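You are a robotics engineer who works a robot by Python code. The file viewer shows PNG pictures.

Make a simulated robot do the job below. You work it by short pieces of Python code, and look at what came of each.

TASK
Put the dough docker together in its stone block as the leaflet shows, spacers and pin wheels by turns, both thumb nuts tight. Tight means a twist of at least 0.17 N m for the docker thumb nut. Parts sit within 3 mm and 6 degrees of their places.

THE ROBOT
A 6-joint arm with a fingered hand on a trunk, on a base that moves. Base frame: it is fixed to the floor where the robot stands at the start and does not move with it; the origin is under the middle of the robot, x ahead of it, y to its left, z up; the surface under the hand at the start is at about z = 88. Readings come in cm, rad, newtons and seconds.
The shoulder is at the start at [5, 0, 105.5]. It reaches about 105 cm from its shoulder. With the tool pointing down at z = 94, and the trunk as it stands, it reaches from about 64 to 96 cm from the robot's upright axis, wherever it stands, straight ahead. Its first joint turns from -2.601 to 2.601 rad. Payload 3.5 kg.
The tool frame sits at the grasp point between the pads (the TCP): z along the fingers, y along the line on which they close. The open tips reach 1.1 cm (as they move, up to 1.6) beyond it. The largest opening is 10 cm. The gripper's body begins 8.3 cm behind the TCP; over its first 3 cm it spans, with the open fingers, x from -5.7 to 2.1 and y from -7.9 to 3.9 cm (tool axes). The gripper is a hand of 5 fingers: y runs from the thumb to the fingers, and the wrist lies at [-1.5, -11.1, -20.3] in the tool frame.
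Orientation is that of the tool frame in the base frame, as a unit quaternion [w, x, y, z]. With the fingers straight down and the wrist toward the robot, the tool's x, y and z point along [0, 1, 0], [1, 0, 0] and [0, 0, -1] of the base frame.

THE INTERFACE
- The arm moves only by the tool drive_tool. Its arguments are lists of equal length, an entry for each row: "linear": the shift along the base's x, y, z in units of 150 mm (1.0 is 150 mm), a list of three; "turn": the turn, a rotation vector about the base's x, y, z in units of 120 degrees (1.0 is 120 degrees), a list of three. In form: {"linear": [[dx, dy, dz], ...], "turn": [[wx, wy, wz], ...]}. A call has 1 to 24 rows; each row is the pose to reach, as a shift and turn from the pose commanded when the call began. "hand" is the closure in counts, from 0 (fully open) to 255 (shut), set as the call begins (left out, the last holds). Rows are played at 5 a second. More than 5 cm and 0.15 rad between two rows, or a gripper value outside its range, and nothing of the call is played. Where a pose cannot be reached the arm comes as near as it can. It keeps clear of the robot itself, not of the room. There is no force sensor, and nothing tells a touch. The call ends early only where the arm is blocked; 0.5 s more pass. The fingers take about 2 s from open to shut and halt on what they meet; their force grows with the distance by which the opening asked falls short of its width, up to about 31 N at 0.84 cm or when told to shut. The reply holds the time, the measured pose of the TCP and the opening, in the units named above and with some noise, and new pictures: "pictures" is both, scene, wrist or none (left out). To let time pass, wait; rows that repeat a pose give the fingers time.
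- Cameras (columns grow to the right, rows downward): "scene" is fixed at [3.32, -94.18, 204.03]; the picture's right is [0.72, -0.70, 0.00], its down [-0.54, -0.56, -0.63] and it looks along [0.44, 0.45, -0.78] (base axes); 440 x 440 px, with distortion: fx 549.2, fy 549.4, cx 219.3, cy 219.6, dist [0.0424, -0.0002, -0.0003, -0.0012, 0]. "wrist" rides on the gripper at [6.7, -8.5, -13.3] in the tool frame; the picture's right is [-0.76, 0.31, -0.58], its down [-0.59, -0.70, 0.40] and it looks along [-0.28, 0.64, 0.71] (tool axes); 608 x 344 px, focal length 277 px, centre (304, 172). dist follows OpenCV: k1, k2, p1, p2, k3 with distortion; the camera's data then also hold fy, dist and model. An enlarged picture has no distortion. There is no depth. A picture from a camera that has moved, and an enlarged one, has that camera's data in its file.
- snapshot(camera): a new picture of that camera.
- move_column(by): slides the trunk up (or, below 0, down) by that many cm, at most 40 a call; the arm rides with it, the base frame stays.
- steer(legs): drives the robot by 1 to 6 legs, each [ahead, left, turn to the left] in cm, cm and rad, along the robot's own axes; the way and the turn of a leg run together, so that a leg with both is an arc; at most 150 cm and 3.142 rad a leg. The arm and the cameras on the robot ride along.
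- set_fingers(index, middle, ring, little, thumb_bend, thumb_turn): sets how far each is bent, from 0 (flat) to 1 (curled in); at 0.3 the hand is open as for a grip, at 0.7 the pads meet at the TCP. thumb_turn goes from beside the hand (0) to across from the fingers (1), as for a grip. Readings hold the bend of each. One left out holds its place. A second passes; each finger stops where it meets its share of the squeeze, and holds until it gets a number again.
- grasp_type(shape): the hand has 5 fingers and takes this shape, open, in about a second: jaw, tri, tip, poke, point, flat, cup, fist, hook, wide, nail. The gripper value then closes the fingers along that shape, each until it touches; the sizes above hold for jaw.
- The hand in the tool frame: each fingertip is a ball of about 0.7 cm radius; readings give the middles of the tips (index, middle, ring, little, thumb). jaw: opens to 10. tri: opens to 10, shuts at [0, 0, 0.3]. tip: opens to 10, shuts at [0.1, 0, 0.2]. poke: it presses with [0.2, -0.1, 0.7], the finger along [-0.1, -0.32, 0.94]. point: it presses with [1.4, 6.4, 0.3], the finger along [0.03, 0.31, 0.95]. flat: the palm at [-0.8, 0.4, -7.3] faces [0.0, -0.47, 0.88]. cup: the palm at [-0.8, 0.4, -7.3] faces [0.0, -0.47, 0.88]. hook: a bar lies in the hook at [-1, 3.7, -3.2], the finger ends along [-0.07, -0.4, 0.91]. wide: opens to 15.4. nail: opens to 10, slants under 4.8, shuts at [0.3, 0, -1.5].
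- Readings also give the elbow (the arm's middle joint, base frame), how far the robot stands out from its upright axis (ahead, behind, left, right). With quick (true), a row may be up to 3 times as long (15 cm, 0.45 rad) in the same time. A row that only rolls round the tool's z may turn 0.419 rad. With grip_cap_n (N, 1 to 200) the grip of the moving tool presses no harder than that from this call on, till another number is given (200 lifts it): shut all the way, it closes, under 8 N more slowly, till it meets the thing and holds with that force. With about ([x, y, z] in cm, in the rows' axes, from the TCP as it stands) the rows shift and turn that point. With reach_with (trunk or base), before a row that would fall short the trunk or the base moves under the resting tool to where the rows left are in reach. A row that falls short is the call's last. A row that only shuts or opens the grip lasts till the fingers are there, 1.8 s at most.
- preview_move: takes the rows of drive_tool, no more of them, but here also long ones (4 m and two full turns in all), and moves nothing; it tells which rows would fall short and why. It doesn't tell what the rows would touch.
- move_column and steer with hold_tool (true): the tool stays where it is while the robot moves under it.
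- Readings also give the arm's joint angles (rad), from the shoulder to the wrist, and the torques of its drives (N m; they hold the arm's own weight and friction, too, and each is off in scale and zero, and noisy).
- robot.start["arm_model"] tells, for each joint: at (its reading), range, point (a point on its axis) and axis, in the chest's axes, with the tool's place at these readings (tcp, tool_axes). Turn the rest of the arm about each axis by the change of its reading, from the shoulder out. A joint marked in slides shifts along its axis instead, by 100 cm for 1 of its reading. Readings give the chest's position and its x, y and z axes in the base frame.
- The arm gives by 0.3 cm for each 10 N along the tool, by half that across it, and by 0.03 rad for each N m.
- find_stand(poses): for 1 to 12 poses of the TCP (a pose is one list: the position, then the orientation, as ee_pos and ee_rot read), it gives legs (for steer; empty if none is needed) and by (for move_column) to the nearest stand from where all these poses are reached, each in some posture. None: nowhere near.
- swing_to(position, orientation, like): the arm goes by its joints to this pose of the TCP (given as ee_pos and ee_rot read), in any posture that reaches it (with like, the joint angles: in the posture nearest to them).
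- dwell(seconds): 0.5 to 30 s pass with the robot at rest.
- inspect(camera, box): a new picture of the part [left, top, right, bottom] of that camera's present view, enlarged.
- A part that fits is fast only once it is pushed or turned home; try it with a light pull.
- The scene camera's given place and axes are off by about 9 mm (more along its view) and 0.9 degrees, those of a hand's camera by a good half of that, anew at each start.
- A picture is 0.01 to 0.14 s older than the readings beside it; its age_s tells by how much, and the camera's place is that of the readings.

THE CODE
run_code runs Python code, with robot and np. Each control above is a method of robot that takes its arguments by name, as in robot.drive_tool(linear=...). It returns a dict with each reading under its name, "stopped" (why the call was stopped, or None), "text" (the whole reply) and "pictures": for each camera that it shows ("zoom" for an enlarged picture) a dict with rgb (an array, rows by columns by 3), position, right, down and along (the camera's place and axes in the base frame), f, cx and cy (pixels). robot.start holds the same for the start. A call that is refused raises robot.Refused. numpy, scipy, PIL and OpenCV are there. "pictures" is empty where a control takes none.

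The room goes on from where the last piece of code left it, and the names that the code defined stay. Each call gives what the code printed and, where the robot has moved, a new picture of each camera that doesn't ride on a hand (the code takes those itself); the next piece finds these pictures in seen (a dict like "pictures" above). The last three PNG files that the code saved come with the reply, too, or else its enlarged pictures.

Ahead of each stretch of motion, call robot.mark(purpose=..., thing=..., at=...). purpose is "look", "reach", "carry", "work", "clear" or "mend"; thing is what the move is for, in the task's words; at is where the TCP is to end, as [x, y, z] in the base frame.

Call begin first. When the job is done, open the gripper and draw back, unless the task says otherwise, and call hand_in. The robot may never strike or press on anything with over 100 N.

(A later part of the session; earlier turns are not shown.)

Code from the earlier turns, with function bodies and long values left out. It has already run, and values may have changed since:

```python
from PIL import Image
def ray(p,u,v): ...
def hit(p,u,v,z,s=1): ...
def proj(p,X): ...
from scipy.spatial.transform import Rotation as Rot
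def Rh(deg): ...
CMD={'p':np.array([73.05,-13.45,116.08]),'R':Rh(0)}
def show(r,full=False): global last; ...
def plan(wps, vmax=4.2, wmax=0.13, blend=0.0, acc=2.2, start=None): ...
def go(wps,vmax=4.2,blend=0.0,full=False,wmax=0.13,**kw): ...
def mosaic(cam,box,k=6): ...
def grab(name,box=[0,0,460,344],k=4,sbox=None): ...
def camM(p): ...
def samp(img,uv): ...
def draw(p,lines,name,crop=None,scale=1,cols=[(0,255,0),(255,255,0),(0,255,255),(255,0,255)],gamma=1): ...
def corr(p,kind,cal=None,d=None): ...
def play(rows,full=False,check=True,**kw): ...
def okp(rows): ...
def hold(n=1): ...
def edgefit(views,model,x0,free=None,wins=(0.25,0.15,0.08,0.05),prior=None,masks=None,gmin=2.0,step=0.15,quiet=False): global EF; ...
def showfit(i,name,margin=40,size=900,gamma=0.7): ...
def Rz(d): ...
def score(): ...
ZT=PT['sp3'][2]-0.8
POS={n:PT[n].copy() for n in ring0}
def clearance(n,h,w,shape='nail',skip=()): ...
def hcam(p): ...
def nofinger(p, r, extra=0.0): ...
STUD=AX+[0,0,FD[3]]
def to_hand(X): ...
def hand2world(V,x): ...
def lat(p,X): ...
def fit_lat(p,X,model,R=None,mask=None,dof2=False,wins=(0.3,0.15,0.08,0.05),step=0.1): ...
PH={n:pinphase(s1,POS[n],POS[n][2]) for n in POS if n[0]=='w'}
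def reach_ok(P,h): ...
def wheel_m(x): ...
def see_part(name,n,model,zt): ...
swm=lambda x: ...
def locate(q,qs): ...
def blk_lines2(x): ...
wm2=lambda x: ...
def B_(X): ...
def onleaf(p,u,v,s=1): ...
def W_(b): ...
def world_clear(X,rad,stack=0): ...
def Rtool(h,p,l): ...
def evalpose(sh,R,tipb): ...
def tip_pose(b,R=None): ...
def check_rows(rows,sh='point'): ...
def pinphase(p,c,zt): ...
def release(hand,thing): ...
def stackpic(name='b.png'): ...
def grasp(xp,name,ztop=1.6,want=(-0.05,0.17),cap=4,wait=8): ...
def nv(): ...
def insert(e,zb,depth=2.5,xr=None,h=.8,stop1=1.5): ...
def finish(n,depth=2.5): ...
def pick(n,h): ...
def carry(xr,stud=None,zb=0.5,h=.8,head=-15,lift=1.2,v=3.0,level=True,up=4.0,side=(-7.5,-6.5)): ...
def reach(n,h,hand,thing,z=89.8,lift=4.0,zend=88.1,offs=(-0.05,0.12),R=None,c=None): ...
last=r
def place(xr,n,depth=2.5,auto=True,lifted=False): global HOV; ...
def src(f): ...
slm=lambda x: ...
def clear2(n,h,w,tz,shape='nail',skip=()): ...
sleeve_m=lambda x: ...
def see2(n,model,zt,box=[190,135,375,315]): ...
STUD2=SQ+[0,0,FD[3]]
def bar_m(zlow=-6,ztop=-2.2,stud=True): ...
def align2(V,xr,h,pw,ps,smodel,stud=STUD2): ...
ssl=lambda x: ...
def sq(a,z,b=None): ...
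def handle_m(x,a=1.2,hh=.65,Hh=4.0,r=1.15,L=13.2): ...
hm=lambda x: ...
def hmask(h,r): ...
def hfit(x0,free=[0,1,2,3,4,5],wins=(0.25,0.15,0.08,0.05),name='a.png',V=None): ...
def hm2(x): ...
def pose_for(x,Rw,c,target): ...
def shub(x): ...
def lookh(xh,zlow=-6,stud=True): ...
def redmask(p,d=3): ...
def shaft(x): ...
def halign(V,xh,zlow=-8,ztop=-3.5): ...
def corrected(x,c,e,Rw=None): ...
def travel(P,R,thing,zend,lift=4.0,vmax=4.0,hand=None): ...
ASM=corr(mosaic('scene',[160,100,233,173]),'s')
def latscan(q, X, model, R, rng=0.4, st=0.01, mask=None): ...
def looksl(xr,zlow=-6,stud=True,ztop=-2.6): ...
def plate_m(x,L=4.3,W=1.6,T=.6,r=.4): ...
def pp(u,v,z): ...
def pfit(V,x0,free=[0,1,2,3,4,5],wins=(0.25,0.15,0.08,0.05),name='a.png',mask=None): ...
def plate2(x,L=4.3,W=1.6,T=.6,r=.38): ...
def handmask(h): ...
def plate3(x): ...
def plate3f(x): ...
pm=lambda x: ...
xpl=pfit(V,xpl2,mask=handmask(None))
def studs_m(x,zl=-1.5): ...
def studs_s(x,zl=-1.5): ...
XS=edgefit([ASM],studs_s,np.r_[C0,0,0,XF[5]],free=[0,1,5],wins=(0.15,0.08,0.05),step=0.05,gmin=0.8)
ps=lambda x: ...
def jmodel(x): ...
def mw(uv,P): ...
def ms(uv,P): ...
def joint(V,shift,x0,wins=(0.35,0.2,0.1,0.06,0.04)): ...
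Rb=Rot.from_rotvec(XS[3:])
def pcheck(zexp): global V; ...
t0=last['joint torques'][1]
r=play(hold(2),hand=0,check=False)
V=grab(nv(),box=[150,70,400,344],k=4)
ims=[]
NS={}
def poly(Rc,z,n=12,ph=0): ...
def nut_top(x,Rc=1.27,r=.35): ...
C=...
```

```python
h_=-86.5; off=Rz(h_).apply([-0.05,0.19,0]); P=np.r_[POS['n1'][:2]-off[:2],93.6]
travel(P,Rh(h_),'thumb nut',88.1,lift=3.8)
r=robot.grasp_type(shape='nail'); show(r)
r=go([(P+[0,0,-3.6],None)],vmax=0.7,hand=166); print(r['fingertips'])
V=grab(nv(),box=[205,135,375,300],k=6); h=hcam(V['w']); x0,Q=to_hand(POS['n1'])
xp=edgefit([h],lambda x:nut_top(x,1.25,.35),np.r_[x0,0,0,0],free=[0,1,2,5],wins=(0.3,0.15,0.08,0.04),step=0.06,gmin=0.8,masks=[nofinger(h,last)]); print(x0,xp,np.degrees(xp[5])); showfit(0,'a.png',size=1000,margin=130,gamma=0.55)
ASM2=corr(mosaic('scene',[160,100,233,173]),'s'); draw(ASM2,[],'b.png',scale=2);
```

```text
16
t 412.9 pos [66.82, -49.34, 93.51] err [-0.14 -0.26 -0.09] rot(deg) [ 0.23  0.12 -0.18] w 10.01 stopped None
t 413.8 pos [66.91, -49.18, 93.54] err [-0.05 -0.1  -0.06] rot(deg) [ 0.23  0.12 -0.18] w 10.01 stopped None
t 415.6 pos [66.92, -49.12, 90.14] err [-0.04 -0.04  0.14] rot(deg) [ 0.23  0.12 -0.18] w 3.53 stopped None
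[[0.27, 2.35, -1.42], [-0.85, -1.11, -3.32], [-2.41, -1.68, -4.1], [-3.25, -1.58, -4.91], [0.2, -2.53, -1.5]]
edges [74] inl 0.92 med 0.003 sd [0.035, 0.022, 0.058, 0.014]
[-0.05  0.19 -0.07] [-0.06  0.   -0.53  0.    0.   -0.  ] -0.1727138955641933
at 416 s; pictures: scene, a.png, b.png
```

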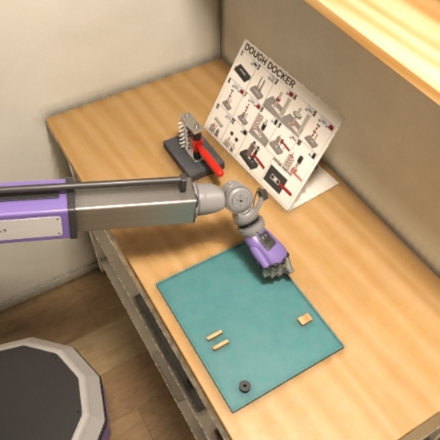

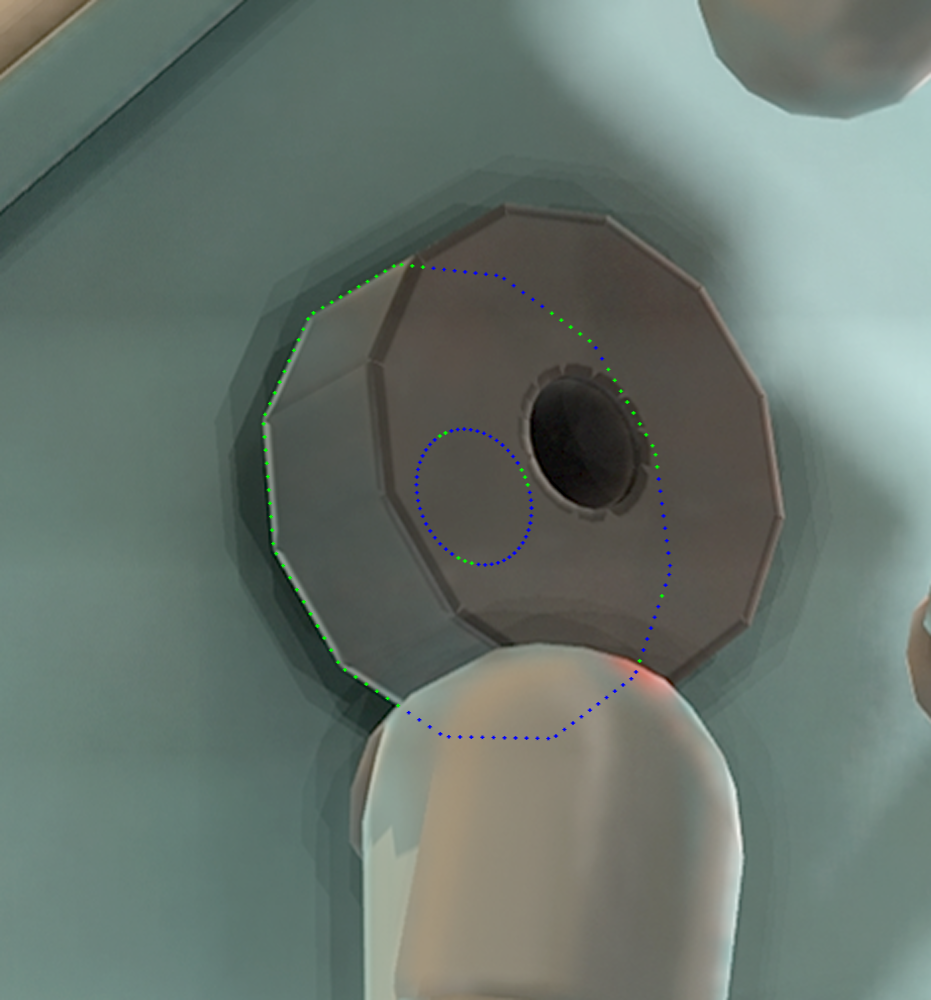

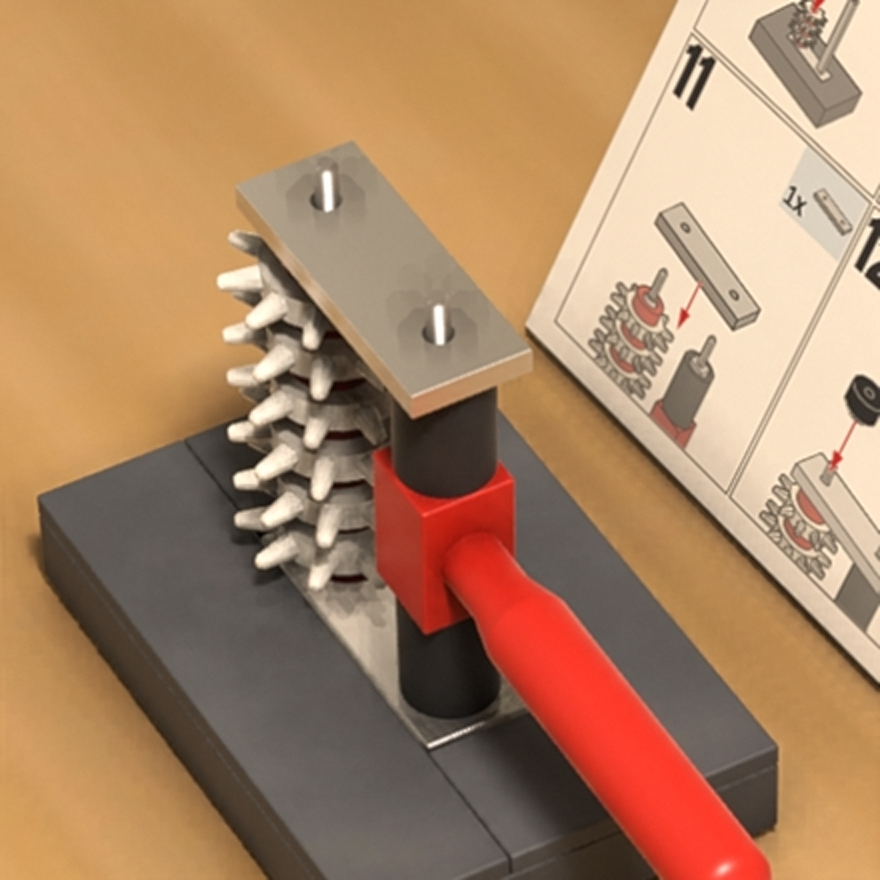

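```python
def nut_m(x,Rc=1.25,H=1.0,r=.32,cam=None):
    out=poly(Rc-.015,-.02)+[('circ',[0,0,0],r)]; return out+poly(Rc-.01,-H+.02)
def nutmask(p,x,base=None):
    # keep only the near side of the lower edge
    R=Rot.from_rotvec(x[3:6]); v=R.inv().apply(p['position']-x[:3])[:2]; v/=np.linalg.norm(v)
    return lambda uv,P:((P[:,2]>-.3)|(P[:,:2]@v>0.15))&(base(uv,P) if base else True)
for H in(.9,1.0,1.1):
  for Rc in(1.22,1.25,1.28):
    x0=np.r_[-0.06,0.0,0.47,0,0,0]
    x=edgefit([h],lambda x:nut_m(x,Rc,H),x0,free=[0,1,2,5],wins=(0.15,0.08,0.04),step=0.06,gmin=0.8,masks=[nutmask(h,x0,nofinger(h,last))],quiet=True); print(H,Rc,score(),x[:3],np.degrees(x[5]).round(1))
x=edgefit([h],lambda x:nut_m(x,1.25,1.0),x0,free=[0,1,2,5],wins=(0.15,0.08,0.04),step=0.06,gmin=0.8,masks=[nutmask(h,x0,nofinger(h,last))]); showfit(0,'a.png',size=1000,margin=130,gamma=0.55)
xw=hand2world(V,x); print(xw[:3]-[0,0,ZT])
q=corr(V['w'],'w'); ps_=NS['n1']; o1,d1=ray(q,*proj(q,xw[:3])); o2,d2=ray(ps_,*proj(ps_,NS['n1x'][:3])); t=np.linalg.lstsq(np.c_[d1,-d2],o2-o1,rcond=None)[0]; print(o1+d1*t[0]-[0,0,ZT],o2+d2*t[1]-[0,0,ZT])
p=mosaic('scene',[270,120,343,193]); L2=mosaic('scene',[215,120,288,193]); draw(L2,[],'b.png',scale=2.4);
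```

```text
0.9 1.22 119 [-0.36  0.22  0.84] 0.6
0.9 1.25 125 [-0.13  0.06  0.51] 0.8
0.9 1.28 122 [ 0.05 -0.08  0.24] 0.6
1.0 1.22 152 [-0.22  0.13  0.67] 0.0
1.0 1.25 149 [-0.05  0.    0.41] 0.0
1.0 1.28 159 [ 0.12 -0.13  0.15] 0.1
1.1 1.22 94 [-0.04 -0.01  0.43] -0.4
1.1 1.25 96 [ 0.1  -0.11  0.2 ] -0.5
1.1 1.28 106 [ 0.27 -0.23 -0.05] -0.2
edges [195] inl 0.98 med 0.003 sd [0.011, 0.008, 0.016, 0.009]
[ 66.87 -49.1    1.48]
[ 66.84 -49.14   1.43] [ 66.9  -49.19   1.44]
at 416 s; pictures: a.png, b.png
```

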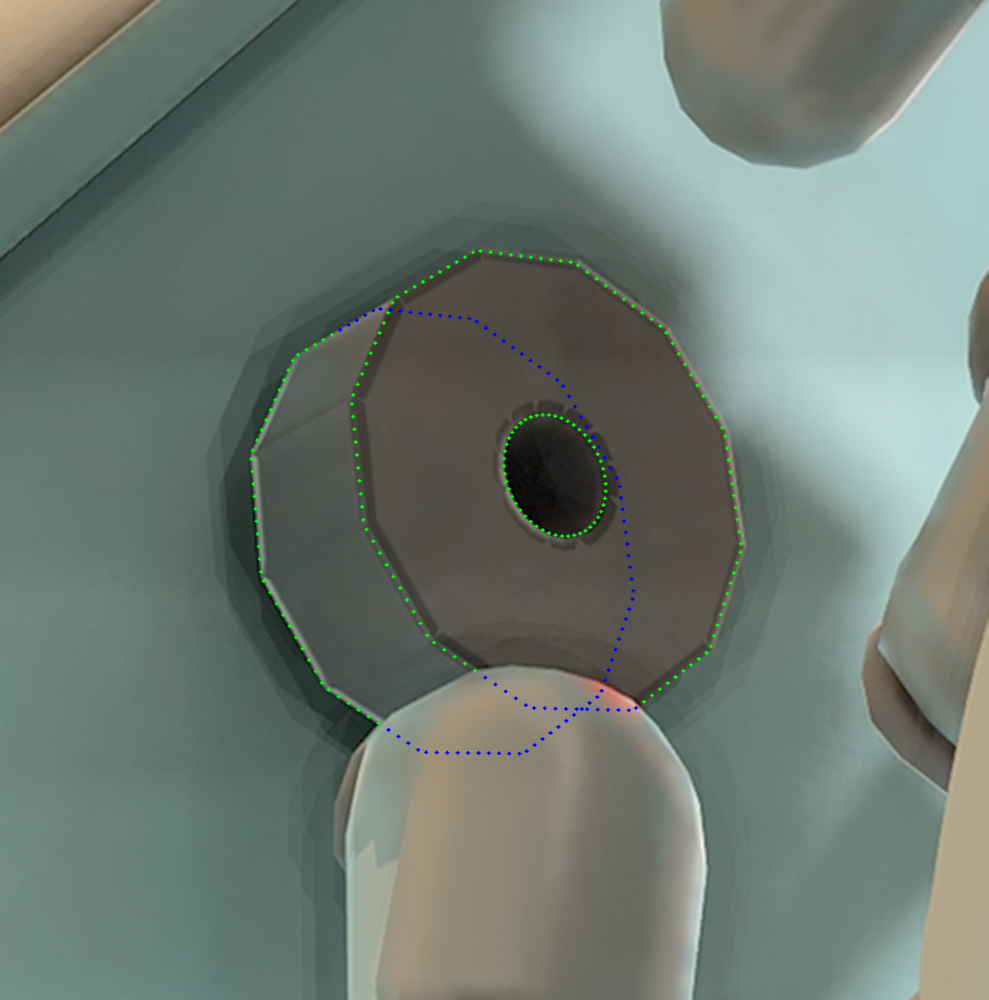

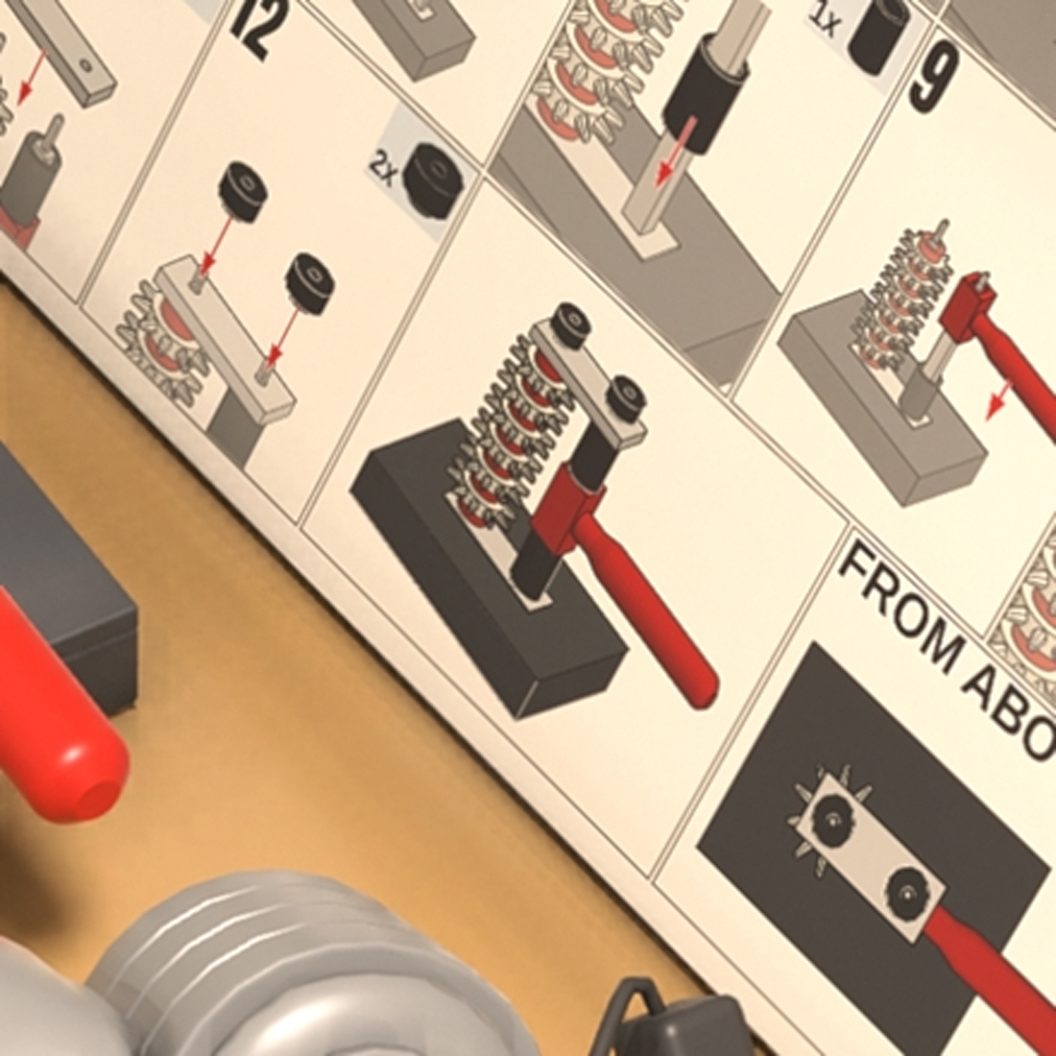

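```python
xp=x.copy(); Q=CMD['R']*Rh(0).inv(); d=Q.apply([xp[0]+0.05,xp[1]-0.2,0]); dz=1.97-xp[2]; t0=last['joint torques'][1]
r=go([(CMD['p']+d+[0,0,-0.4],None),(CMD['p']+d+[0,0,-dz],None)],vmax=0.7); print('contact torque',round(t0-r['joint torques'][1],1))
r=play(hold(8),hand=255,grip_cap_n=5,check=False); print(r['fingertips'][0],r['fingertips'][4],round(t0-r['joint torques'][1],1))
nm_=lambda x:nut_m(x,1.25,1.0)
def nfit(V,x0,name='a.png',free=[0,1,2,3,4,5],wins=(0.2,0.12,0.06,0.04),quiet=False):
    h=hcam(V['w']); x=edgefit([h],nm_,x0,free=free,wins=wins,step=0.06,gmin=0.8,masks=[nutmask(h,x0,nofinger(h,V['r']))],quiet=quiet)
    if not quiet: print('nut in hand',x[:3],'rot',np.degrees(x[3:]))
    if name: showfit(0,name,size=700,margin=130,gamma=0.55)
    return x
V=grab(nv(),box=[215,130,375,290],k=6); xn=nfit(V,np.r_[-0.08,0.2,1.97,0,0,0])
```

```text
t 416.6 pos [66.87, -49.12, 88.29] err [ 0.11 -0.03 -0.15] rot(deg) [ 0.22  0.24 -0.18] w 3.5 stopped None
contact torque 0.4
t 419.2 pos [66.88, -49.12, 88.33] err [ 0.12 -0.03 -0.11] rot(deg) [ 0.23  0.12 -0.18] w 1.89 stopped None
[0.35, 1.58, -1.44] [0.33, -1.93, -1.5] 0.4
edges [159] inl 0.98 med 0.004 sd [0.013, 0.01, 0.019, 0.004, 0.006, 0.011]
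nut in hand [-0.19  0.23  2.04] rot [-0.1  -2.76  0.38]
at 419 s; pictures: scene, a.png
```

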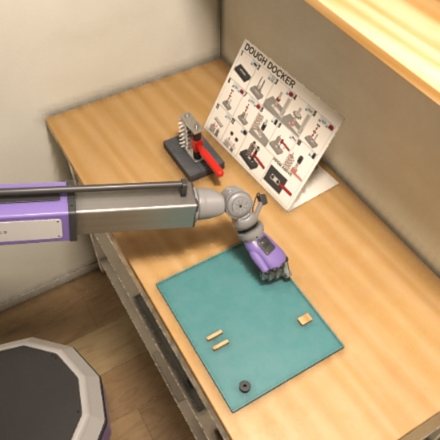

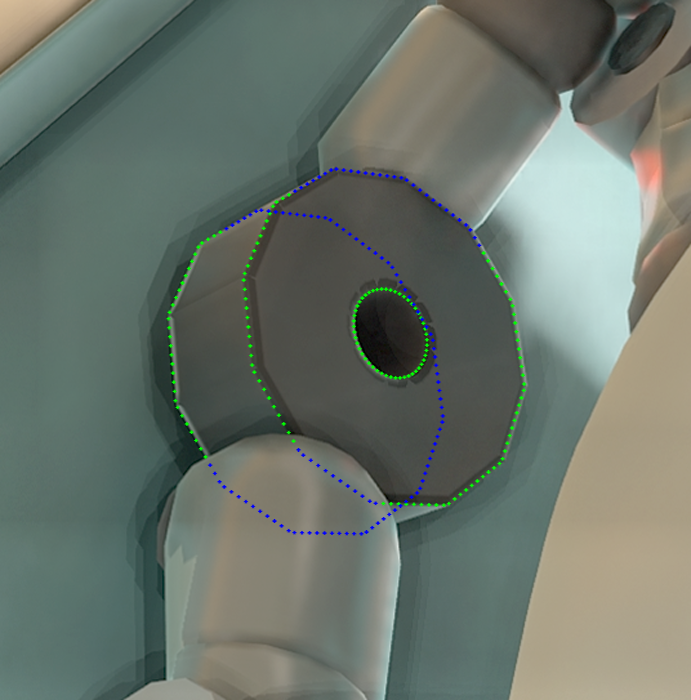

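```python
ims=[]
for s in(-1,1):
    S=XS[:3]+Rb.apply([2.7*s,0,0]); m=lambda x:[('cyl',[0,0,-1.15],[0,0,-.15],.295),('far',[0,0,-.09],.29)]
    dn=latscan(ASM2,S,m,np.zeros(3),rng=0.2); print(dn); ns,_=lat(ASM2,S)
    x,_,sc=fit_lat(ASM2,S+dn[0]*ns,m,dof2=True,wins=(0.04,0.04),step=0.05); print(s,x[:3]-S,sc); ims.append(showfit(0,None,size=600,margin=20,gamma=1))
xP=edgefit([ASM2],lambda x:plate2(x,r=.38),np.r_[XS[:2],XS[2]-1.2,0,0,XS[5]],free=[0,1,5],wins=(0.2,0.1,0.05),step=0.08,gmin=0.8); print(Rb.inv().apply(xP[:3]-XS[:3]),np.degrees(xP[5])); ims.append(showfit(0,None,size=600,margin=10))
H=max(i.shape[0] for i in ims); Image.fromarray(np.hstack([np.pad(i,((0,H-i.shape[0]),(0,0),(0,0))) for i in ims])).save('a.png')
```

```text
(np.float64(0.17000000000000032), np.float32(1.8019221), np.float32(1.6366882))
-1 [-0.14  0.15  0.02] 17
(np.float64(0.20000000000000034), np.float32(2.1352959), np.float32(1.9293213))
1 [-0.15  0.19  0.06] 29
edges [356] inl 0.59 med 0.017 sd [0.002, 0.004, 0.001]
[ 0.1   0.05 -1.2 ] 75.60500594297696
at 419 s; pictures: a.png
```

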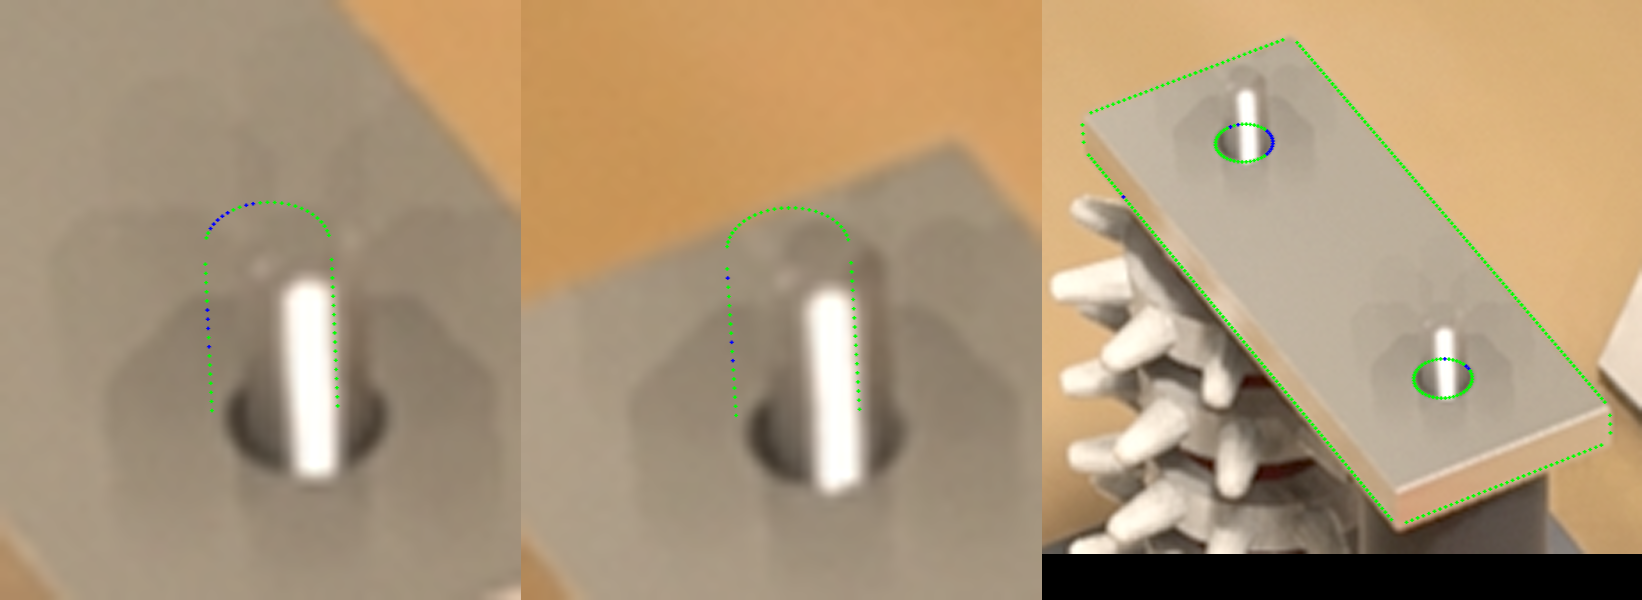

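```python
def stripe(p,S):
    n,_=lat(p,S); g=p['rgb'].astype(np.float32).min(2); s=np.arange(-.35,.351,.01); out=[]
    for z in(-.5,-.6,-.7,-.8,-.9):
        uv=proj(p,S+[0,0,z]+s[:,None]*n); I=samp(g,uv[None])[0]; w=np.clip(I-190,0,None); out.append((w*s).sum()/max(w.sum(),1e-6))
    c=np.mean(out); zs=np.arange(-.9,0.2,.01); I=samp(g,proj(p,S+c*n+zs[:,None]*[0,0,1])[None])[0]; return round(float(c),3),round(float(zs[I>200].max()),2)
for s in(-1,1):
    S=XS[:3]+Rb.apply([2.7*s,0,0]); print(s,stripe(ASM,S),stripe(ASM2,S))
res=[]
for dz in(-1.3,-1.25,-1.2,-1.15,-1.1,-1.05):
    x=edgefit([ASM2],lambda x:plate2(x,r=.38),np.r_[hit(ASM2,*proj(ASM2,xP[:3]),XS[2]+dz),0,0,XS[5]],free=[0,1,5],wins=(0.1,0.05),step=0.08,gmin=0.8,quiet=True); print(dz,score(),Rb.inv().apply(x[:3]-XS[:3]),np.degrees(x[5]).round(2))
```

```text
-1 (-0.018, -0.28) (0.029, -0.31)
1 (-0.015, -0.26) (0.052, -0.29)
-1.3 158 [ 0.21 -0.   -1.3 ] 75.6
-1.25 158 [ 0.15  0.02 -1.25] 75.6
-1.2 155 [ 0.1   0.05 -1.2 ] 75.6
-1.15 159 [ 0.05  0.08 -1.15] 75.6
-1.1 162 [-0.01  0.1  -1.1 ] 75.6
-1.05 162 [-0.06  0.13 -1.05] 75.6
at 419 s; pictures: none, as the robot has not moved
```

```python
XS2=XS.copy(); XS2[:3]+=Rb.apply([0.01,0.06,0]); NSTUD={'sq':XS2[:3]+Rb.apply([-2.7,0,0]),'ax':XS2[:3]+Rb.apply([2.7,0,0])}; HN=1.42
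S=NSTUD['sq']; robot.mark(purpose='carry',thing='thumb nut',at=[float(S[0]),float(S[1]),102.8])
x=xn.copy(); x[5]=0; r=carry(x,stud=S+[-0.08,0.03,0],zb=0.85,h=HN,lift=1.2); assert r['gripper_width']>1.4
V=grab(nv(),box=[190,130,380,305],k=6,sbox=[160,95,233,168]); xn=nfit(V,xn,name=None); draw(V['w'],[],'a.png',scale=1); draw(V['s'],[],'b.png',crop=[120,80,320,280],scale=4.5);
```

```text
rows 22 v 3.0
t 424.6 pos [80.61, -8.11, 103.65] err [-0.1   0.04 -0.11] rot(deg) [-0.26  0.39 -0.11] w 1.91 stopped None
[0.31, 1.73, -1.37] [0.27, -1.79, -1.52] 16.62
edges [151] inl 0.97 med 0.009 sd [0.02, 0.015, 0.027, 0.005, 0.007, 0.012]
nut in hand [-0.1   0.2   2.08] rot [-0.33 -0.87  1.34]
at 425 s; pictures: scene, a.png, b.png
```

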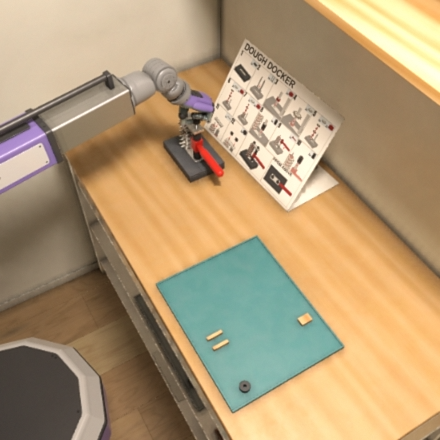

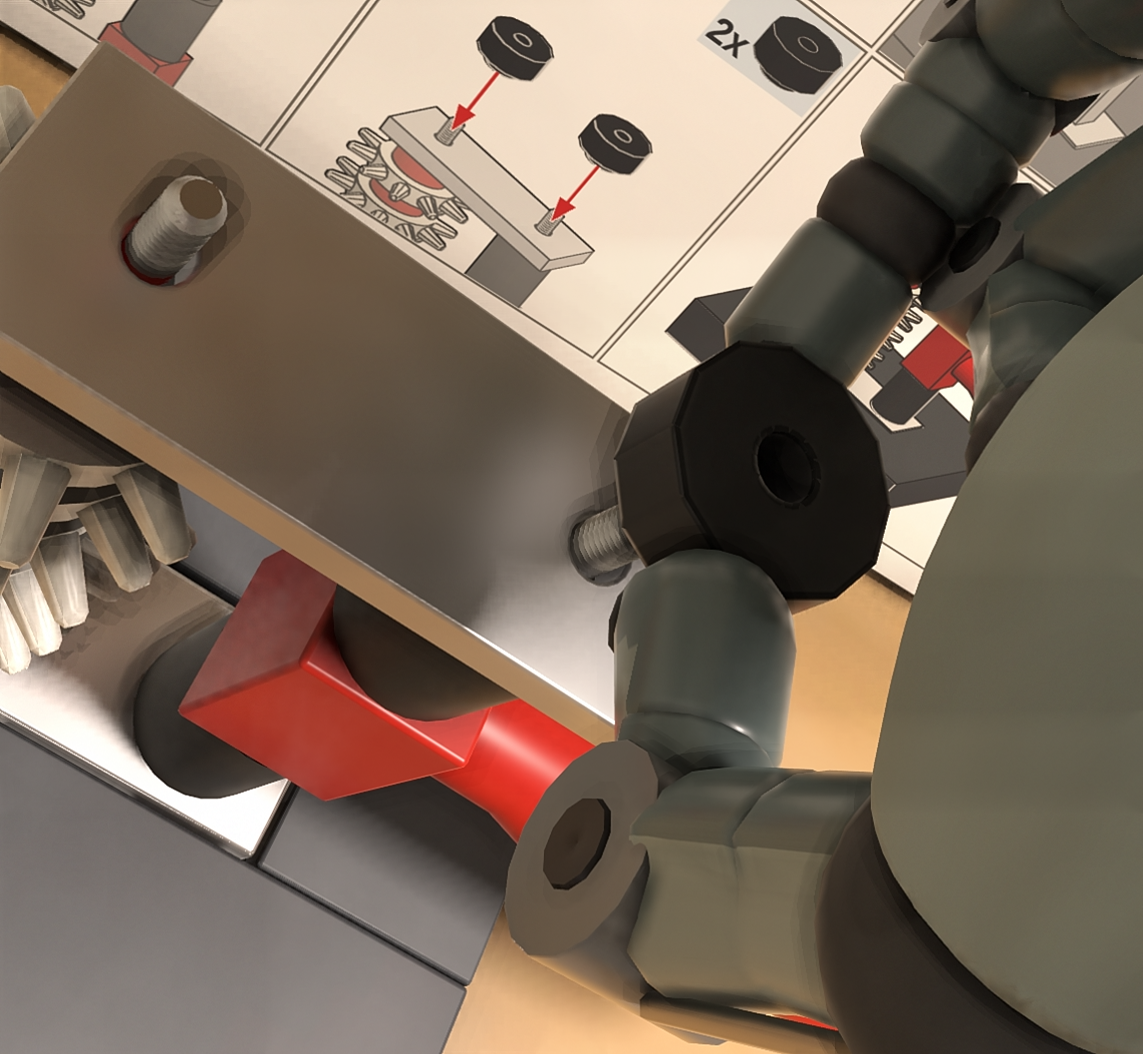

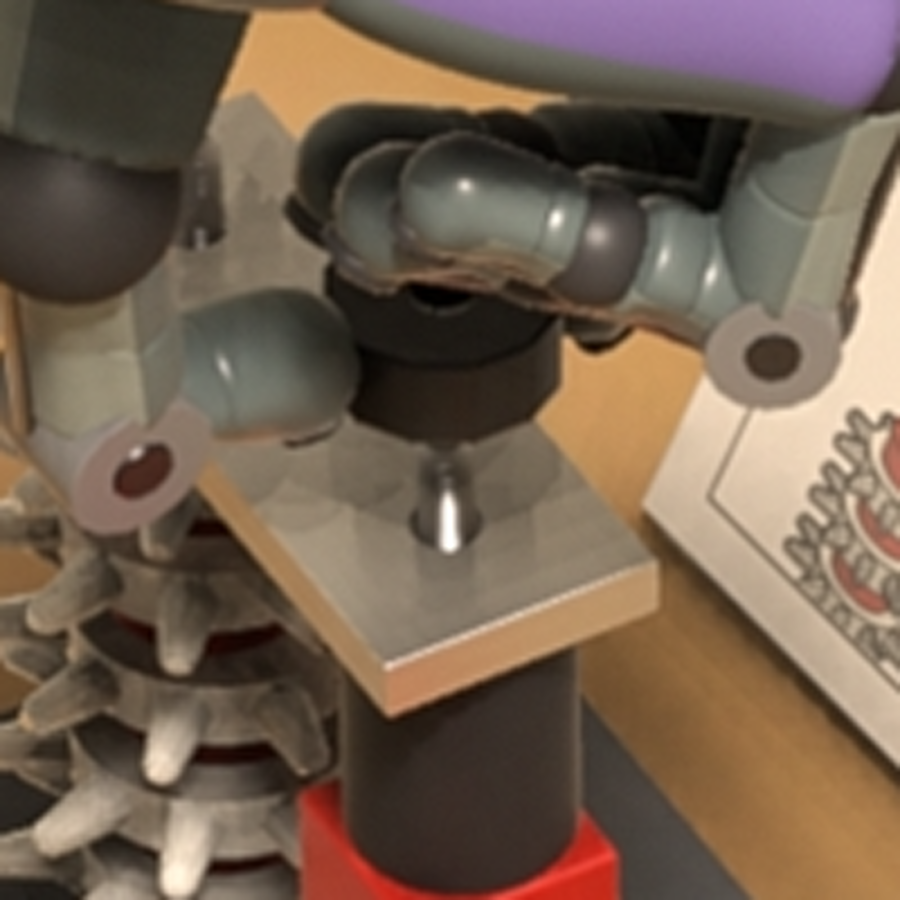

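```python
def bright(p,g=0.5):
    q=dict(p); q['rgb']=(255*(p['rgb']/255.)**g).astype(np.uint8); return q
def studs_w(me):
    s=-1 if me=='sq' else 1
    return lambda x:[('cyl',[2.7*s,0,-1.1],[2.7*s,0,-.55],.295),('cyl',[-2.7*s,0,-1.1],[-2.7*s,0,-.15],.295),('circ',[-2.7*s,0,0],.2)]
def nutjoint(V,sh,x0,name='b.png',wins=(0.15,0.1,0.06,0.04),free=None):
    q=bright(corr(V['w'],'w')); q['position']=q['position']+sh; qs=bright(corr(V['s'],'s')); h=hcam(V['w']); ns,ds=lat(qs,x0[:3]); R0=Rot.from_rotvec(x0[3:])
    m=lambda x:nm_(x)+[('line',np.r_[1.24*np.cos(a),1.24*np.sin(a),-.95],np.r_[1.24*np.cos(a),1.24*np.sin(a),-.05]) for a in [max(np.radians(15+30*np.arange(12)),key=lambda a:-R0.apply([np.cos(a),np.sin(a),0])@ns)]]
    vert=lambda P:(P[:,2]<-.04)&(P[:,2]>-.96)
    mw_=nutmask(q,x0,nofinger(h,V['r'],-0.05)); 
    def ms_(uv,P):
        W=R0.apply(P); return ((W@ds<-0.1)|vert(P))&(W@ns<0.8)&(np.linalg.norm(P[:,:2],axis=1)>1)
    x=edgefit([q,qs],m,x0,free=free,wins=wins,step=0.05,gmin=0.8,masks=[lambda uv,P:mw_(uv,P)&~vert(P),ms_]); I=(showfit(0,None,size=700,margin=60,gamma=1),showfit(1,None,size=700,margin=25,gamma=1))
    H=max(i.shape[0] for i in I); Image.fromarray(np.hstack([np.pad(i,((0,H-i.shape[0]),(0,0),(0,0))) for i in I])).save(name)
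    R=Rot.from_rotvec(x[3:]); Q=Rot.from_matrix(camM(q)@camM(h).T); xh_=np.r_[h['position']+Q.inv().apply(x[:3]-q['position']),(Q.inv()*R).as_rotvec()]
    print(' in hand',xh_[:3],np.degrees(xh_[3:]),'world tilt',np.degrees(np.cross([0,0,1],R.apply([0,0,1])))[:2]); return x,xh_
q=corr(V['w'],'w'); best=None
for dx in(-.15,0,.15):
  for dy in(-.15,0,.15):
    x=edgefit([q],studs_w('sq'),XS2+[dx,dy,0,0,0,0],free=[0,1],wins=(0.1,0.06,0.04),step=0.04,gmin=0.8,quiet=True); s=score()
    if best is None or s>best[0]: best=(s,x,showfit(0,None,size=1100,margin=60))
xs_w=best[1]; Image.fromarray(best[2]).save('a.png'); sh=XS2[:3]-xs_w[:3]; print(best[0],sh)
qs=corr(V['s'],'s'); S0=XS[:3]+Rb.apply([-2.7,0,0]); print('stripe',stripe(qs,S0),'expected',(S-S0)@lat(qs,S0)[0]-0.017)
xw=hand2world(V,xn); xnw,xnh=nutjoint(V,sh,np.r_[xw[:3]+sh,xw[3:]]); cb=xnw[:3]+Rot.from_rotvec(xnw[3:]).apply([0,0,-HN]); print('bottom - stud',cb-S)
```

```text
83 [0.04 0.12 0.  ]
stripe (0.011, -0.8) expected 0.04098358454878612
edges [190, 118] inl 0.77 med 0.011 sd [0.004, 0.002, 0.003, 0.004, 0.005, 0.011]
 in hand [-0.07  0.17  2.04] [ 0.19 -1.23  2.09] world tilt [0.38 1.56]
bottom - stud [-0.04 -0.05  0.62]
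at 425 s; pictures: a.png, b.png
```

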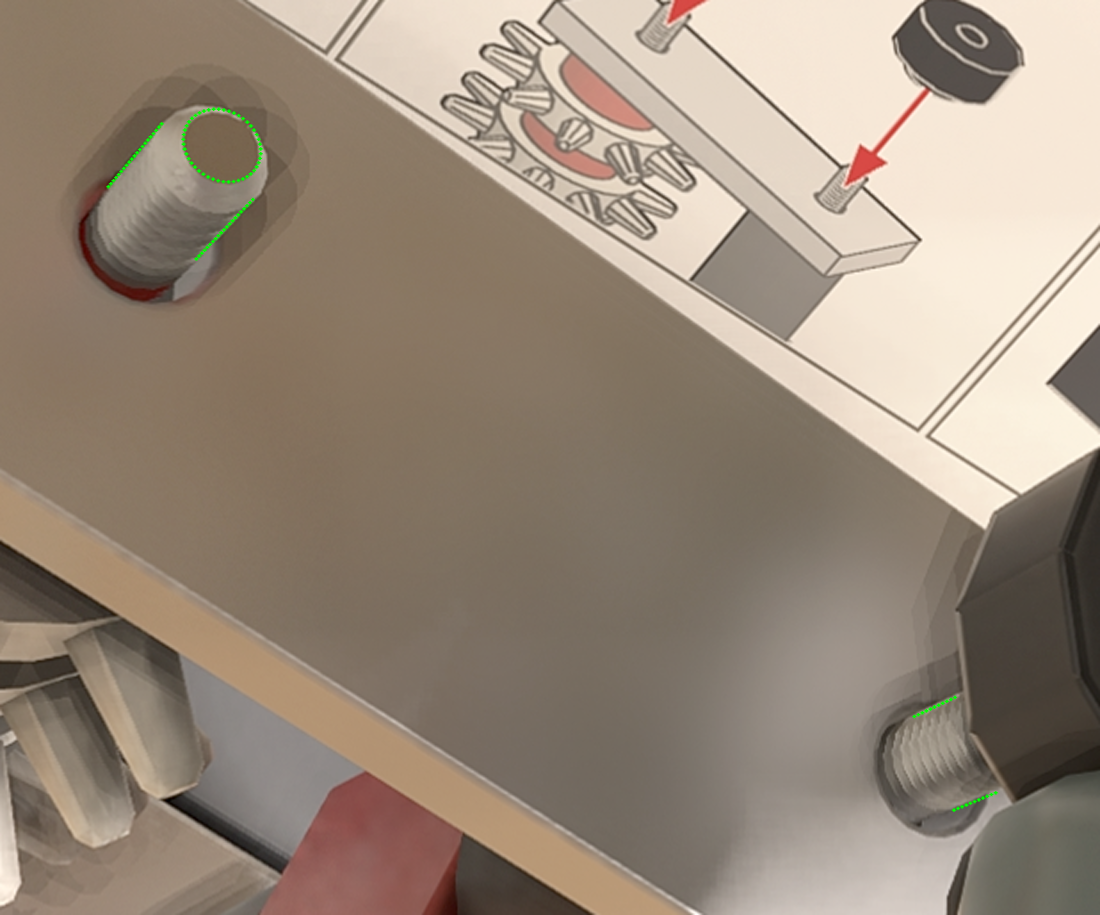

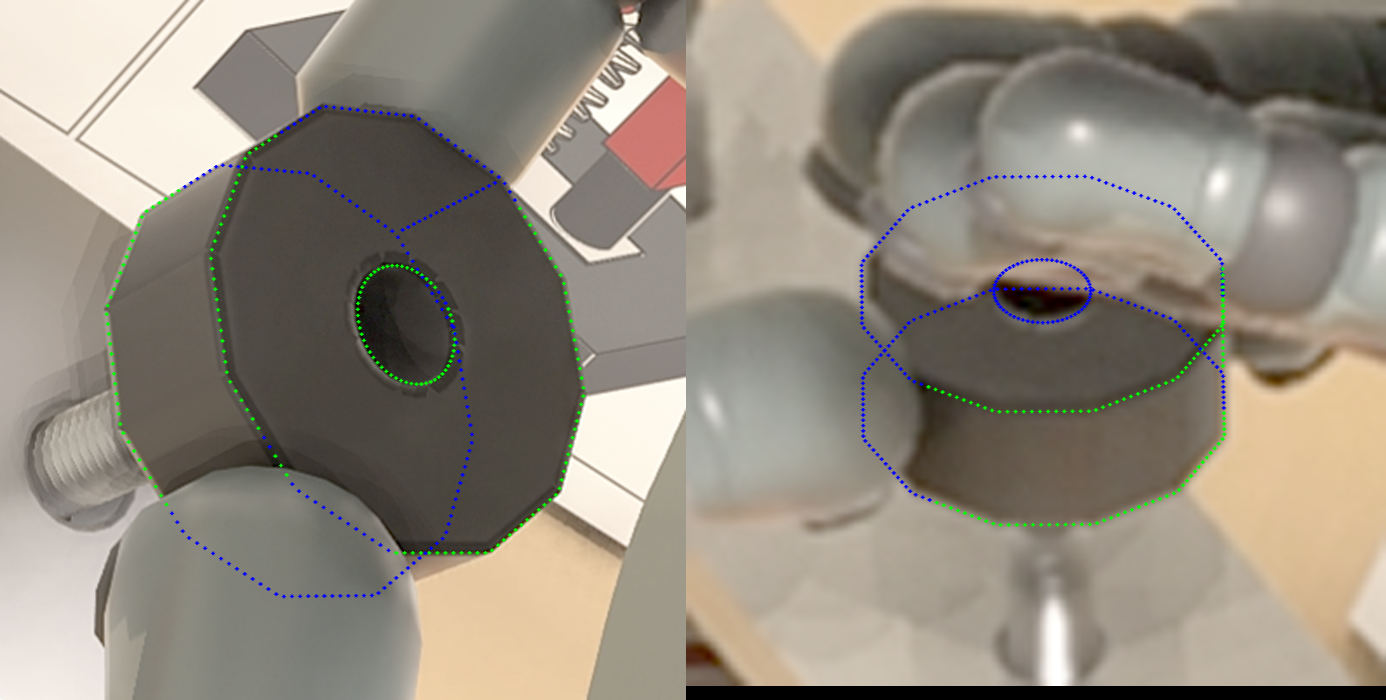

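```python
def level_to(xw_,xh_,target,c):
    Q=CMD['R']*Rh(0).inv(); Rw=Rot.from_rotvec(xw_[3:]); ch=xh_[:3]+Rot.from_rotvec(xh_[3:]).apply(c); cw=CMD['p']+Q.apply(ch); cb=xw_[:3]+Rw.apply(c)
    dR=Rot.from_rotvec(-np.cross([0,0,1],Rw.apply([0,0,1]))); Qn=dR*Q; return cw+(target-cb)-Qn.apply(ch),Qn*Rh(0)
pn,Rn=level_to(xnw,xnh,S+[0,0,0.15],[0,0,-HN]); print(pn-CMD['p']); t0=last['joint torques'][1]
r=play(plan([(pn,Rn,0.3)],wmax=0.03)); print(t0-r['joint torques'][1])
def nutlook(me,xh0,verbose=True):
    global V
    V=grab(nv(),box=[190,130,380,305],k=6,sbox=[160,95,233,168]); q=corr(V['w'],'w'); best=None; s_=-1 if me=='sq' else 1
    m=lambda x:[('cyl',[-2.7*s_,0,-1.1],[-2.7*s_,0,-.15],.295),('circ',[-2.7*s_,0,0],.2)]
    for dx in(-.15,0,.15):
      for dy in(-.15,0,.15):
        x=edgefit([q],m,XS2+[dx,dy,0,0,0,0],free=[0,1],wins=(0.1,0.06,0.04),step=0.04,gmin=0.8,quiet=True); s=score()
        if best is None or s>best[0]: best=(s,x,showfit(0,None,size=500,margin=60))
    sh=XS2[:3]-best[1][:3]; Image.fromarray(best[2]).save('a.png'); xw=hand2world(V,xh0); xnw,xnh=nutjoint(V,sh,np.r_[xw[:3]+sh,xw[3:]])
    cb=xnw[:3]+Rot.from_rotvec(xnw[3:]).apply([0,0,-HN]); print('shift',sh,best[0],'bottom - stud',cb-NSTUD[me]); return xnw,xnh
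xnw,xnh=nutlook('sq',xnh)
```

```text
[ 0.06  0.05 -0.47]
t 425.4 pos [80.87, -8.1, 103.3] err [0.1  0.   0.01] rot(deg) [-0.01  0.26 -0.12] w 1.91 stopped None
-0.35999999999999943
edges [191, 115] inl 0.79 med 0.011 sd [0.004, 0.002, 0.003, 0.004, 0.006, 0.011]
 in hand [-0.04  0.15  1.99] [ 0.43 -2.08  1.35] world tilt [ 0.16 -0.76]
shift [0.01 0.1  0.  ] 83 bottom - stud [ 0.07 -0.09  0.22]
at 425 s; pictures: scene, a.png, b.png
```

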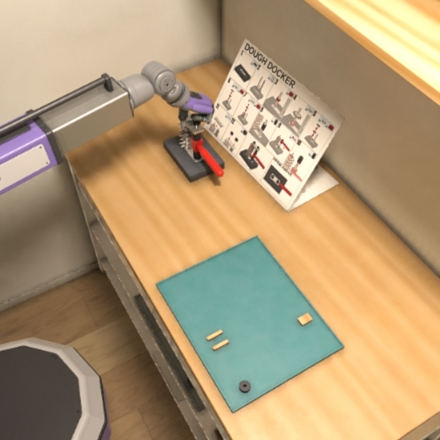

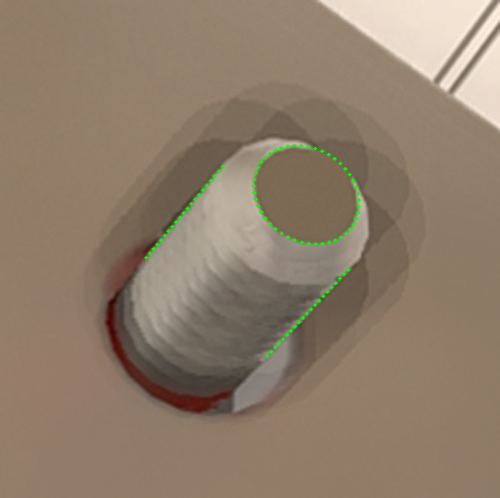

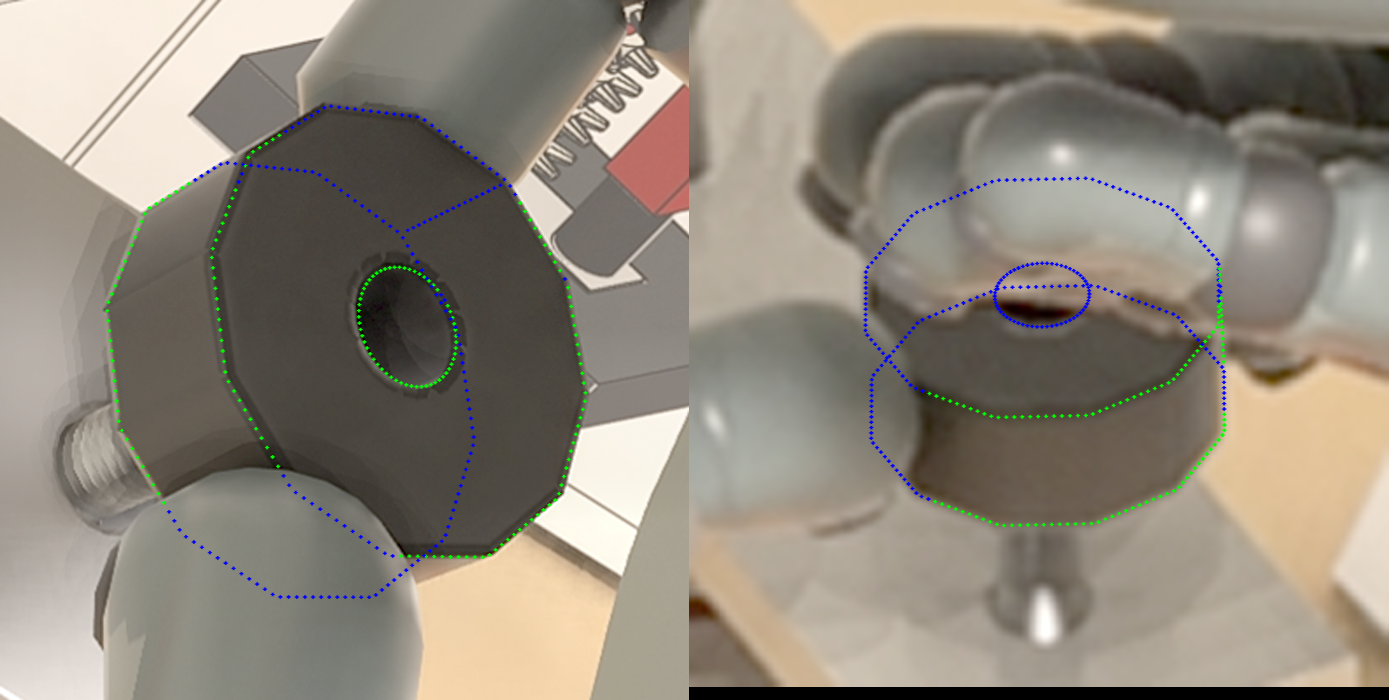

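```python
t0=last['joint torques'][1]; p=CMD['p']+[-0.055,0.07,0]
r=play([(p+[0,0,-0.05],CMD['R']),(p+[0,0,-0.2],CMD['R']),(p+[0,0,-0.33],CMD['R']),(p+[0,0,-0.42],CMD['R'])]); print(t0-r['joint torques'][1],r['joint torques'],r['fingertips'][0],r['fingertips'][4])
xnw,xnh=nutlook('sq',xnh)
```

```text
t 426.5 pos [80.72, -8.1, 102.82] err [ 0.01 -0.07 -0.05] rot(deg) [-0.11  0.19 -0.11] w 1.91 stopped None
0.6999999999999993 [-0.99, 16.28, -0.7, -0.97, 0.35, 0.48, -0.04] [0.31, 1.73, -1.37] [0.27, -1.79, -1.52]
edges [197, 112] inl 0.75 med 0.009 sd [0.003, 0.002, 0.003, 0.004, 0.005, 0.01]
 in hand [-0.05  0.16  2.01] [ 0.08 -1.78  1.21] world tilt [-0.05 -0.55]
shift [0.02 0.11 0.  ] 83 bottom - stud [-0.04  0.05 -0.14]
at 427 s; pictures: scene, a.png, b.png
```

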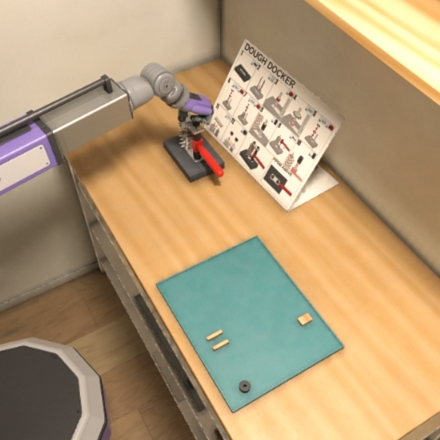

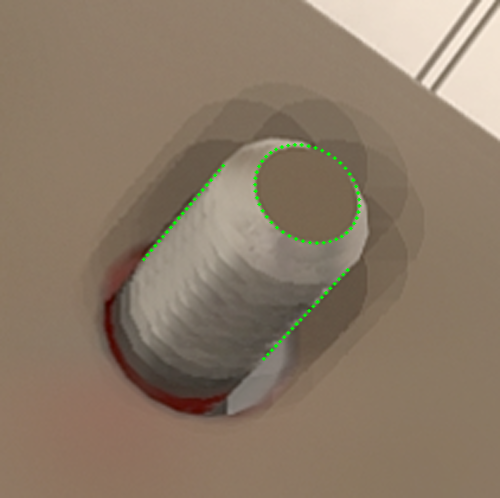

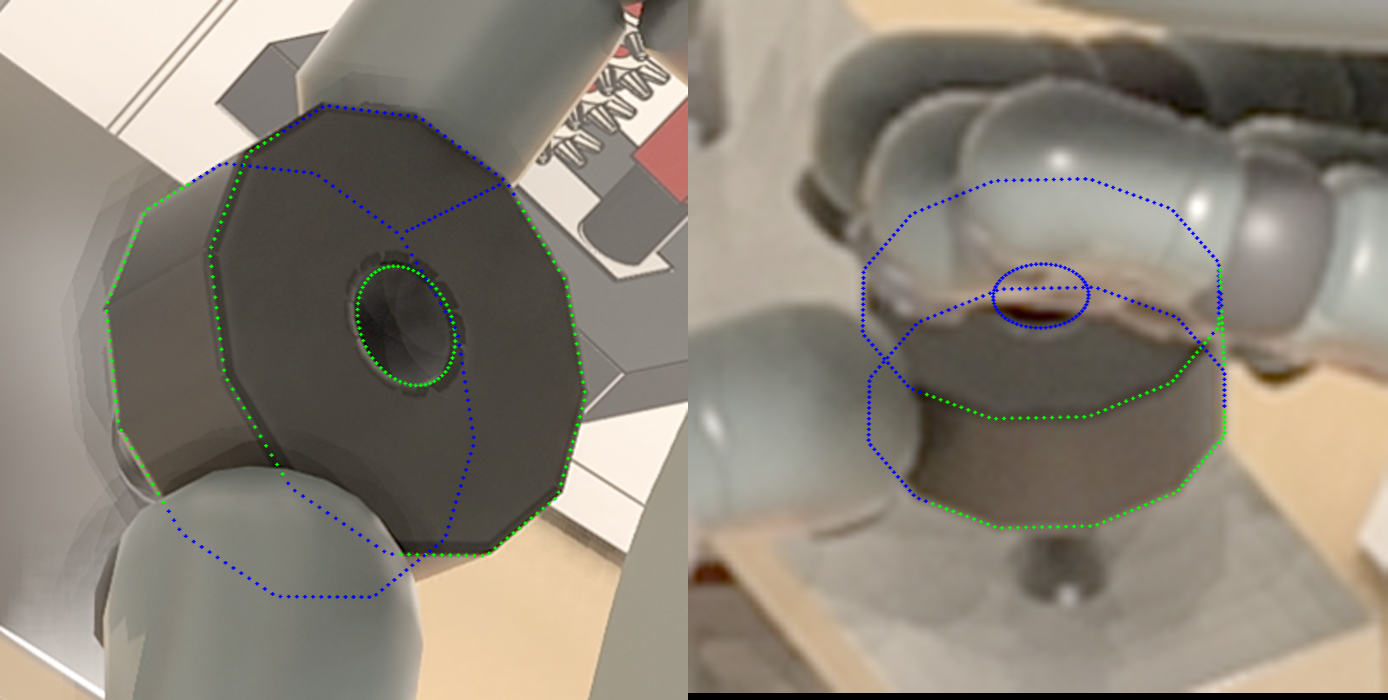

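```python
p=CMD['p']+[0.02,-0.025,0]
for k in range(4):
    p=p+[0,0,-0.2]; r=play([((p+CMD['p'])/2,CMD['R']),(p,CMD['R'])]); load=t0-r['joint torques'][1]; print(round(load,2),r['joint torques'],r['fingertips'][0],r['fingertips'][4])
    if load>1.8: break
xnw,xnh=nutlook('sq',xnh)
```

```text
t 427.2 pos [80.77, -8.13, 102.67] err [ 0.04 -0.07 -0.  ] rot(deg) [-0.11  0.19 -0.11] w 1.91 stopped None
0.05 [0.18, 16.93, -0.1, -1.14, 0.34, 0.57, -0.11] [0.31, 1.73, -1.37] [0.27, -1.79, -1.52]
t 428.0 pos [80.74, -8.17, 102.49] err [ 0.01 -0.11  0.02] rot(deg) [-0.11  0.19 -0.11] w 1.94 stopped None
0.27 [0.17, 16.71, 0.06, -0.71, 0.3, 0.52, -0.09] [0.31, 1.73, -1.37] [0.27, -1.79, -1.52]
t 428.7 pos [80.74, -8.06, 102.27] err [ 0.01 -0.   -0.  ] rot(deg) [-0.11  0.19 -0.11] w 1.93 stopped None
1.85 [0.05, 15.13, 0.04, 0.08, 0.24, 0.38, -0.11] [0.31, 1.73, -1.37] [0.33, -1.77, -1.6]
edges [192, 113] inl 0.74 med 0.016 sd [0.004, 0.004, 0.005, 0.005, 0.007, 0.013]
 in hand [0.07 0.08 1.88] [-0.42 -1.93  1.  ] world tilt [-0.63 -0.5 ]
shift [-0.17  0.24  0.  ] 84 bottom - stud [ 0.01 -0.09 -0.73]
at 429 s; pictures: scene, a.png, b.png
```

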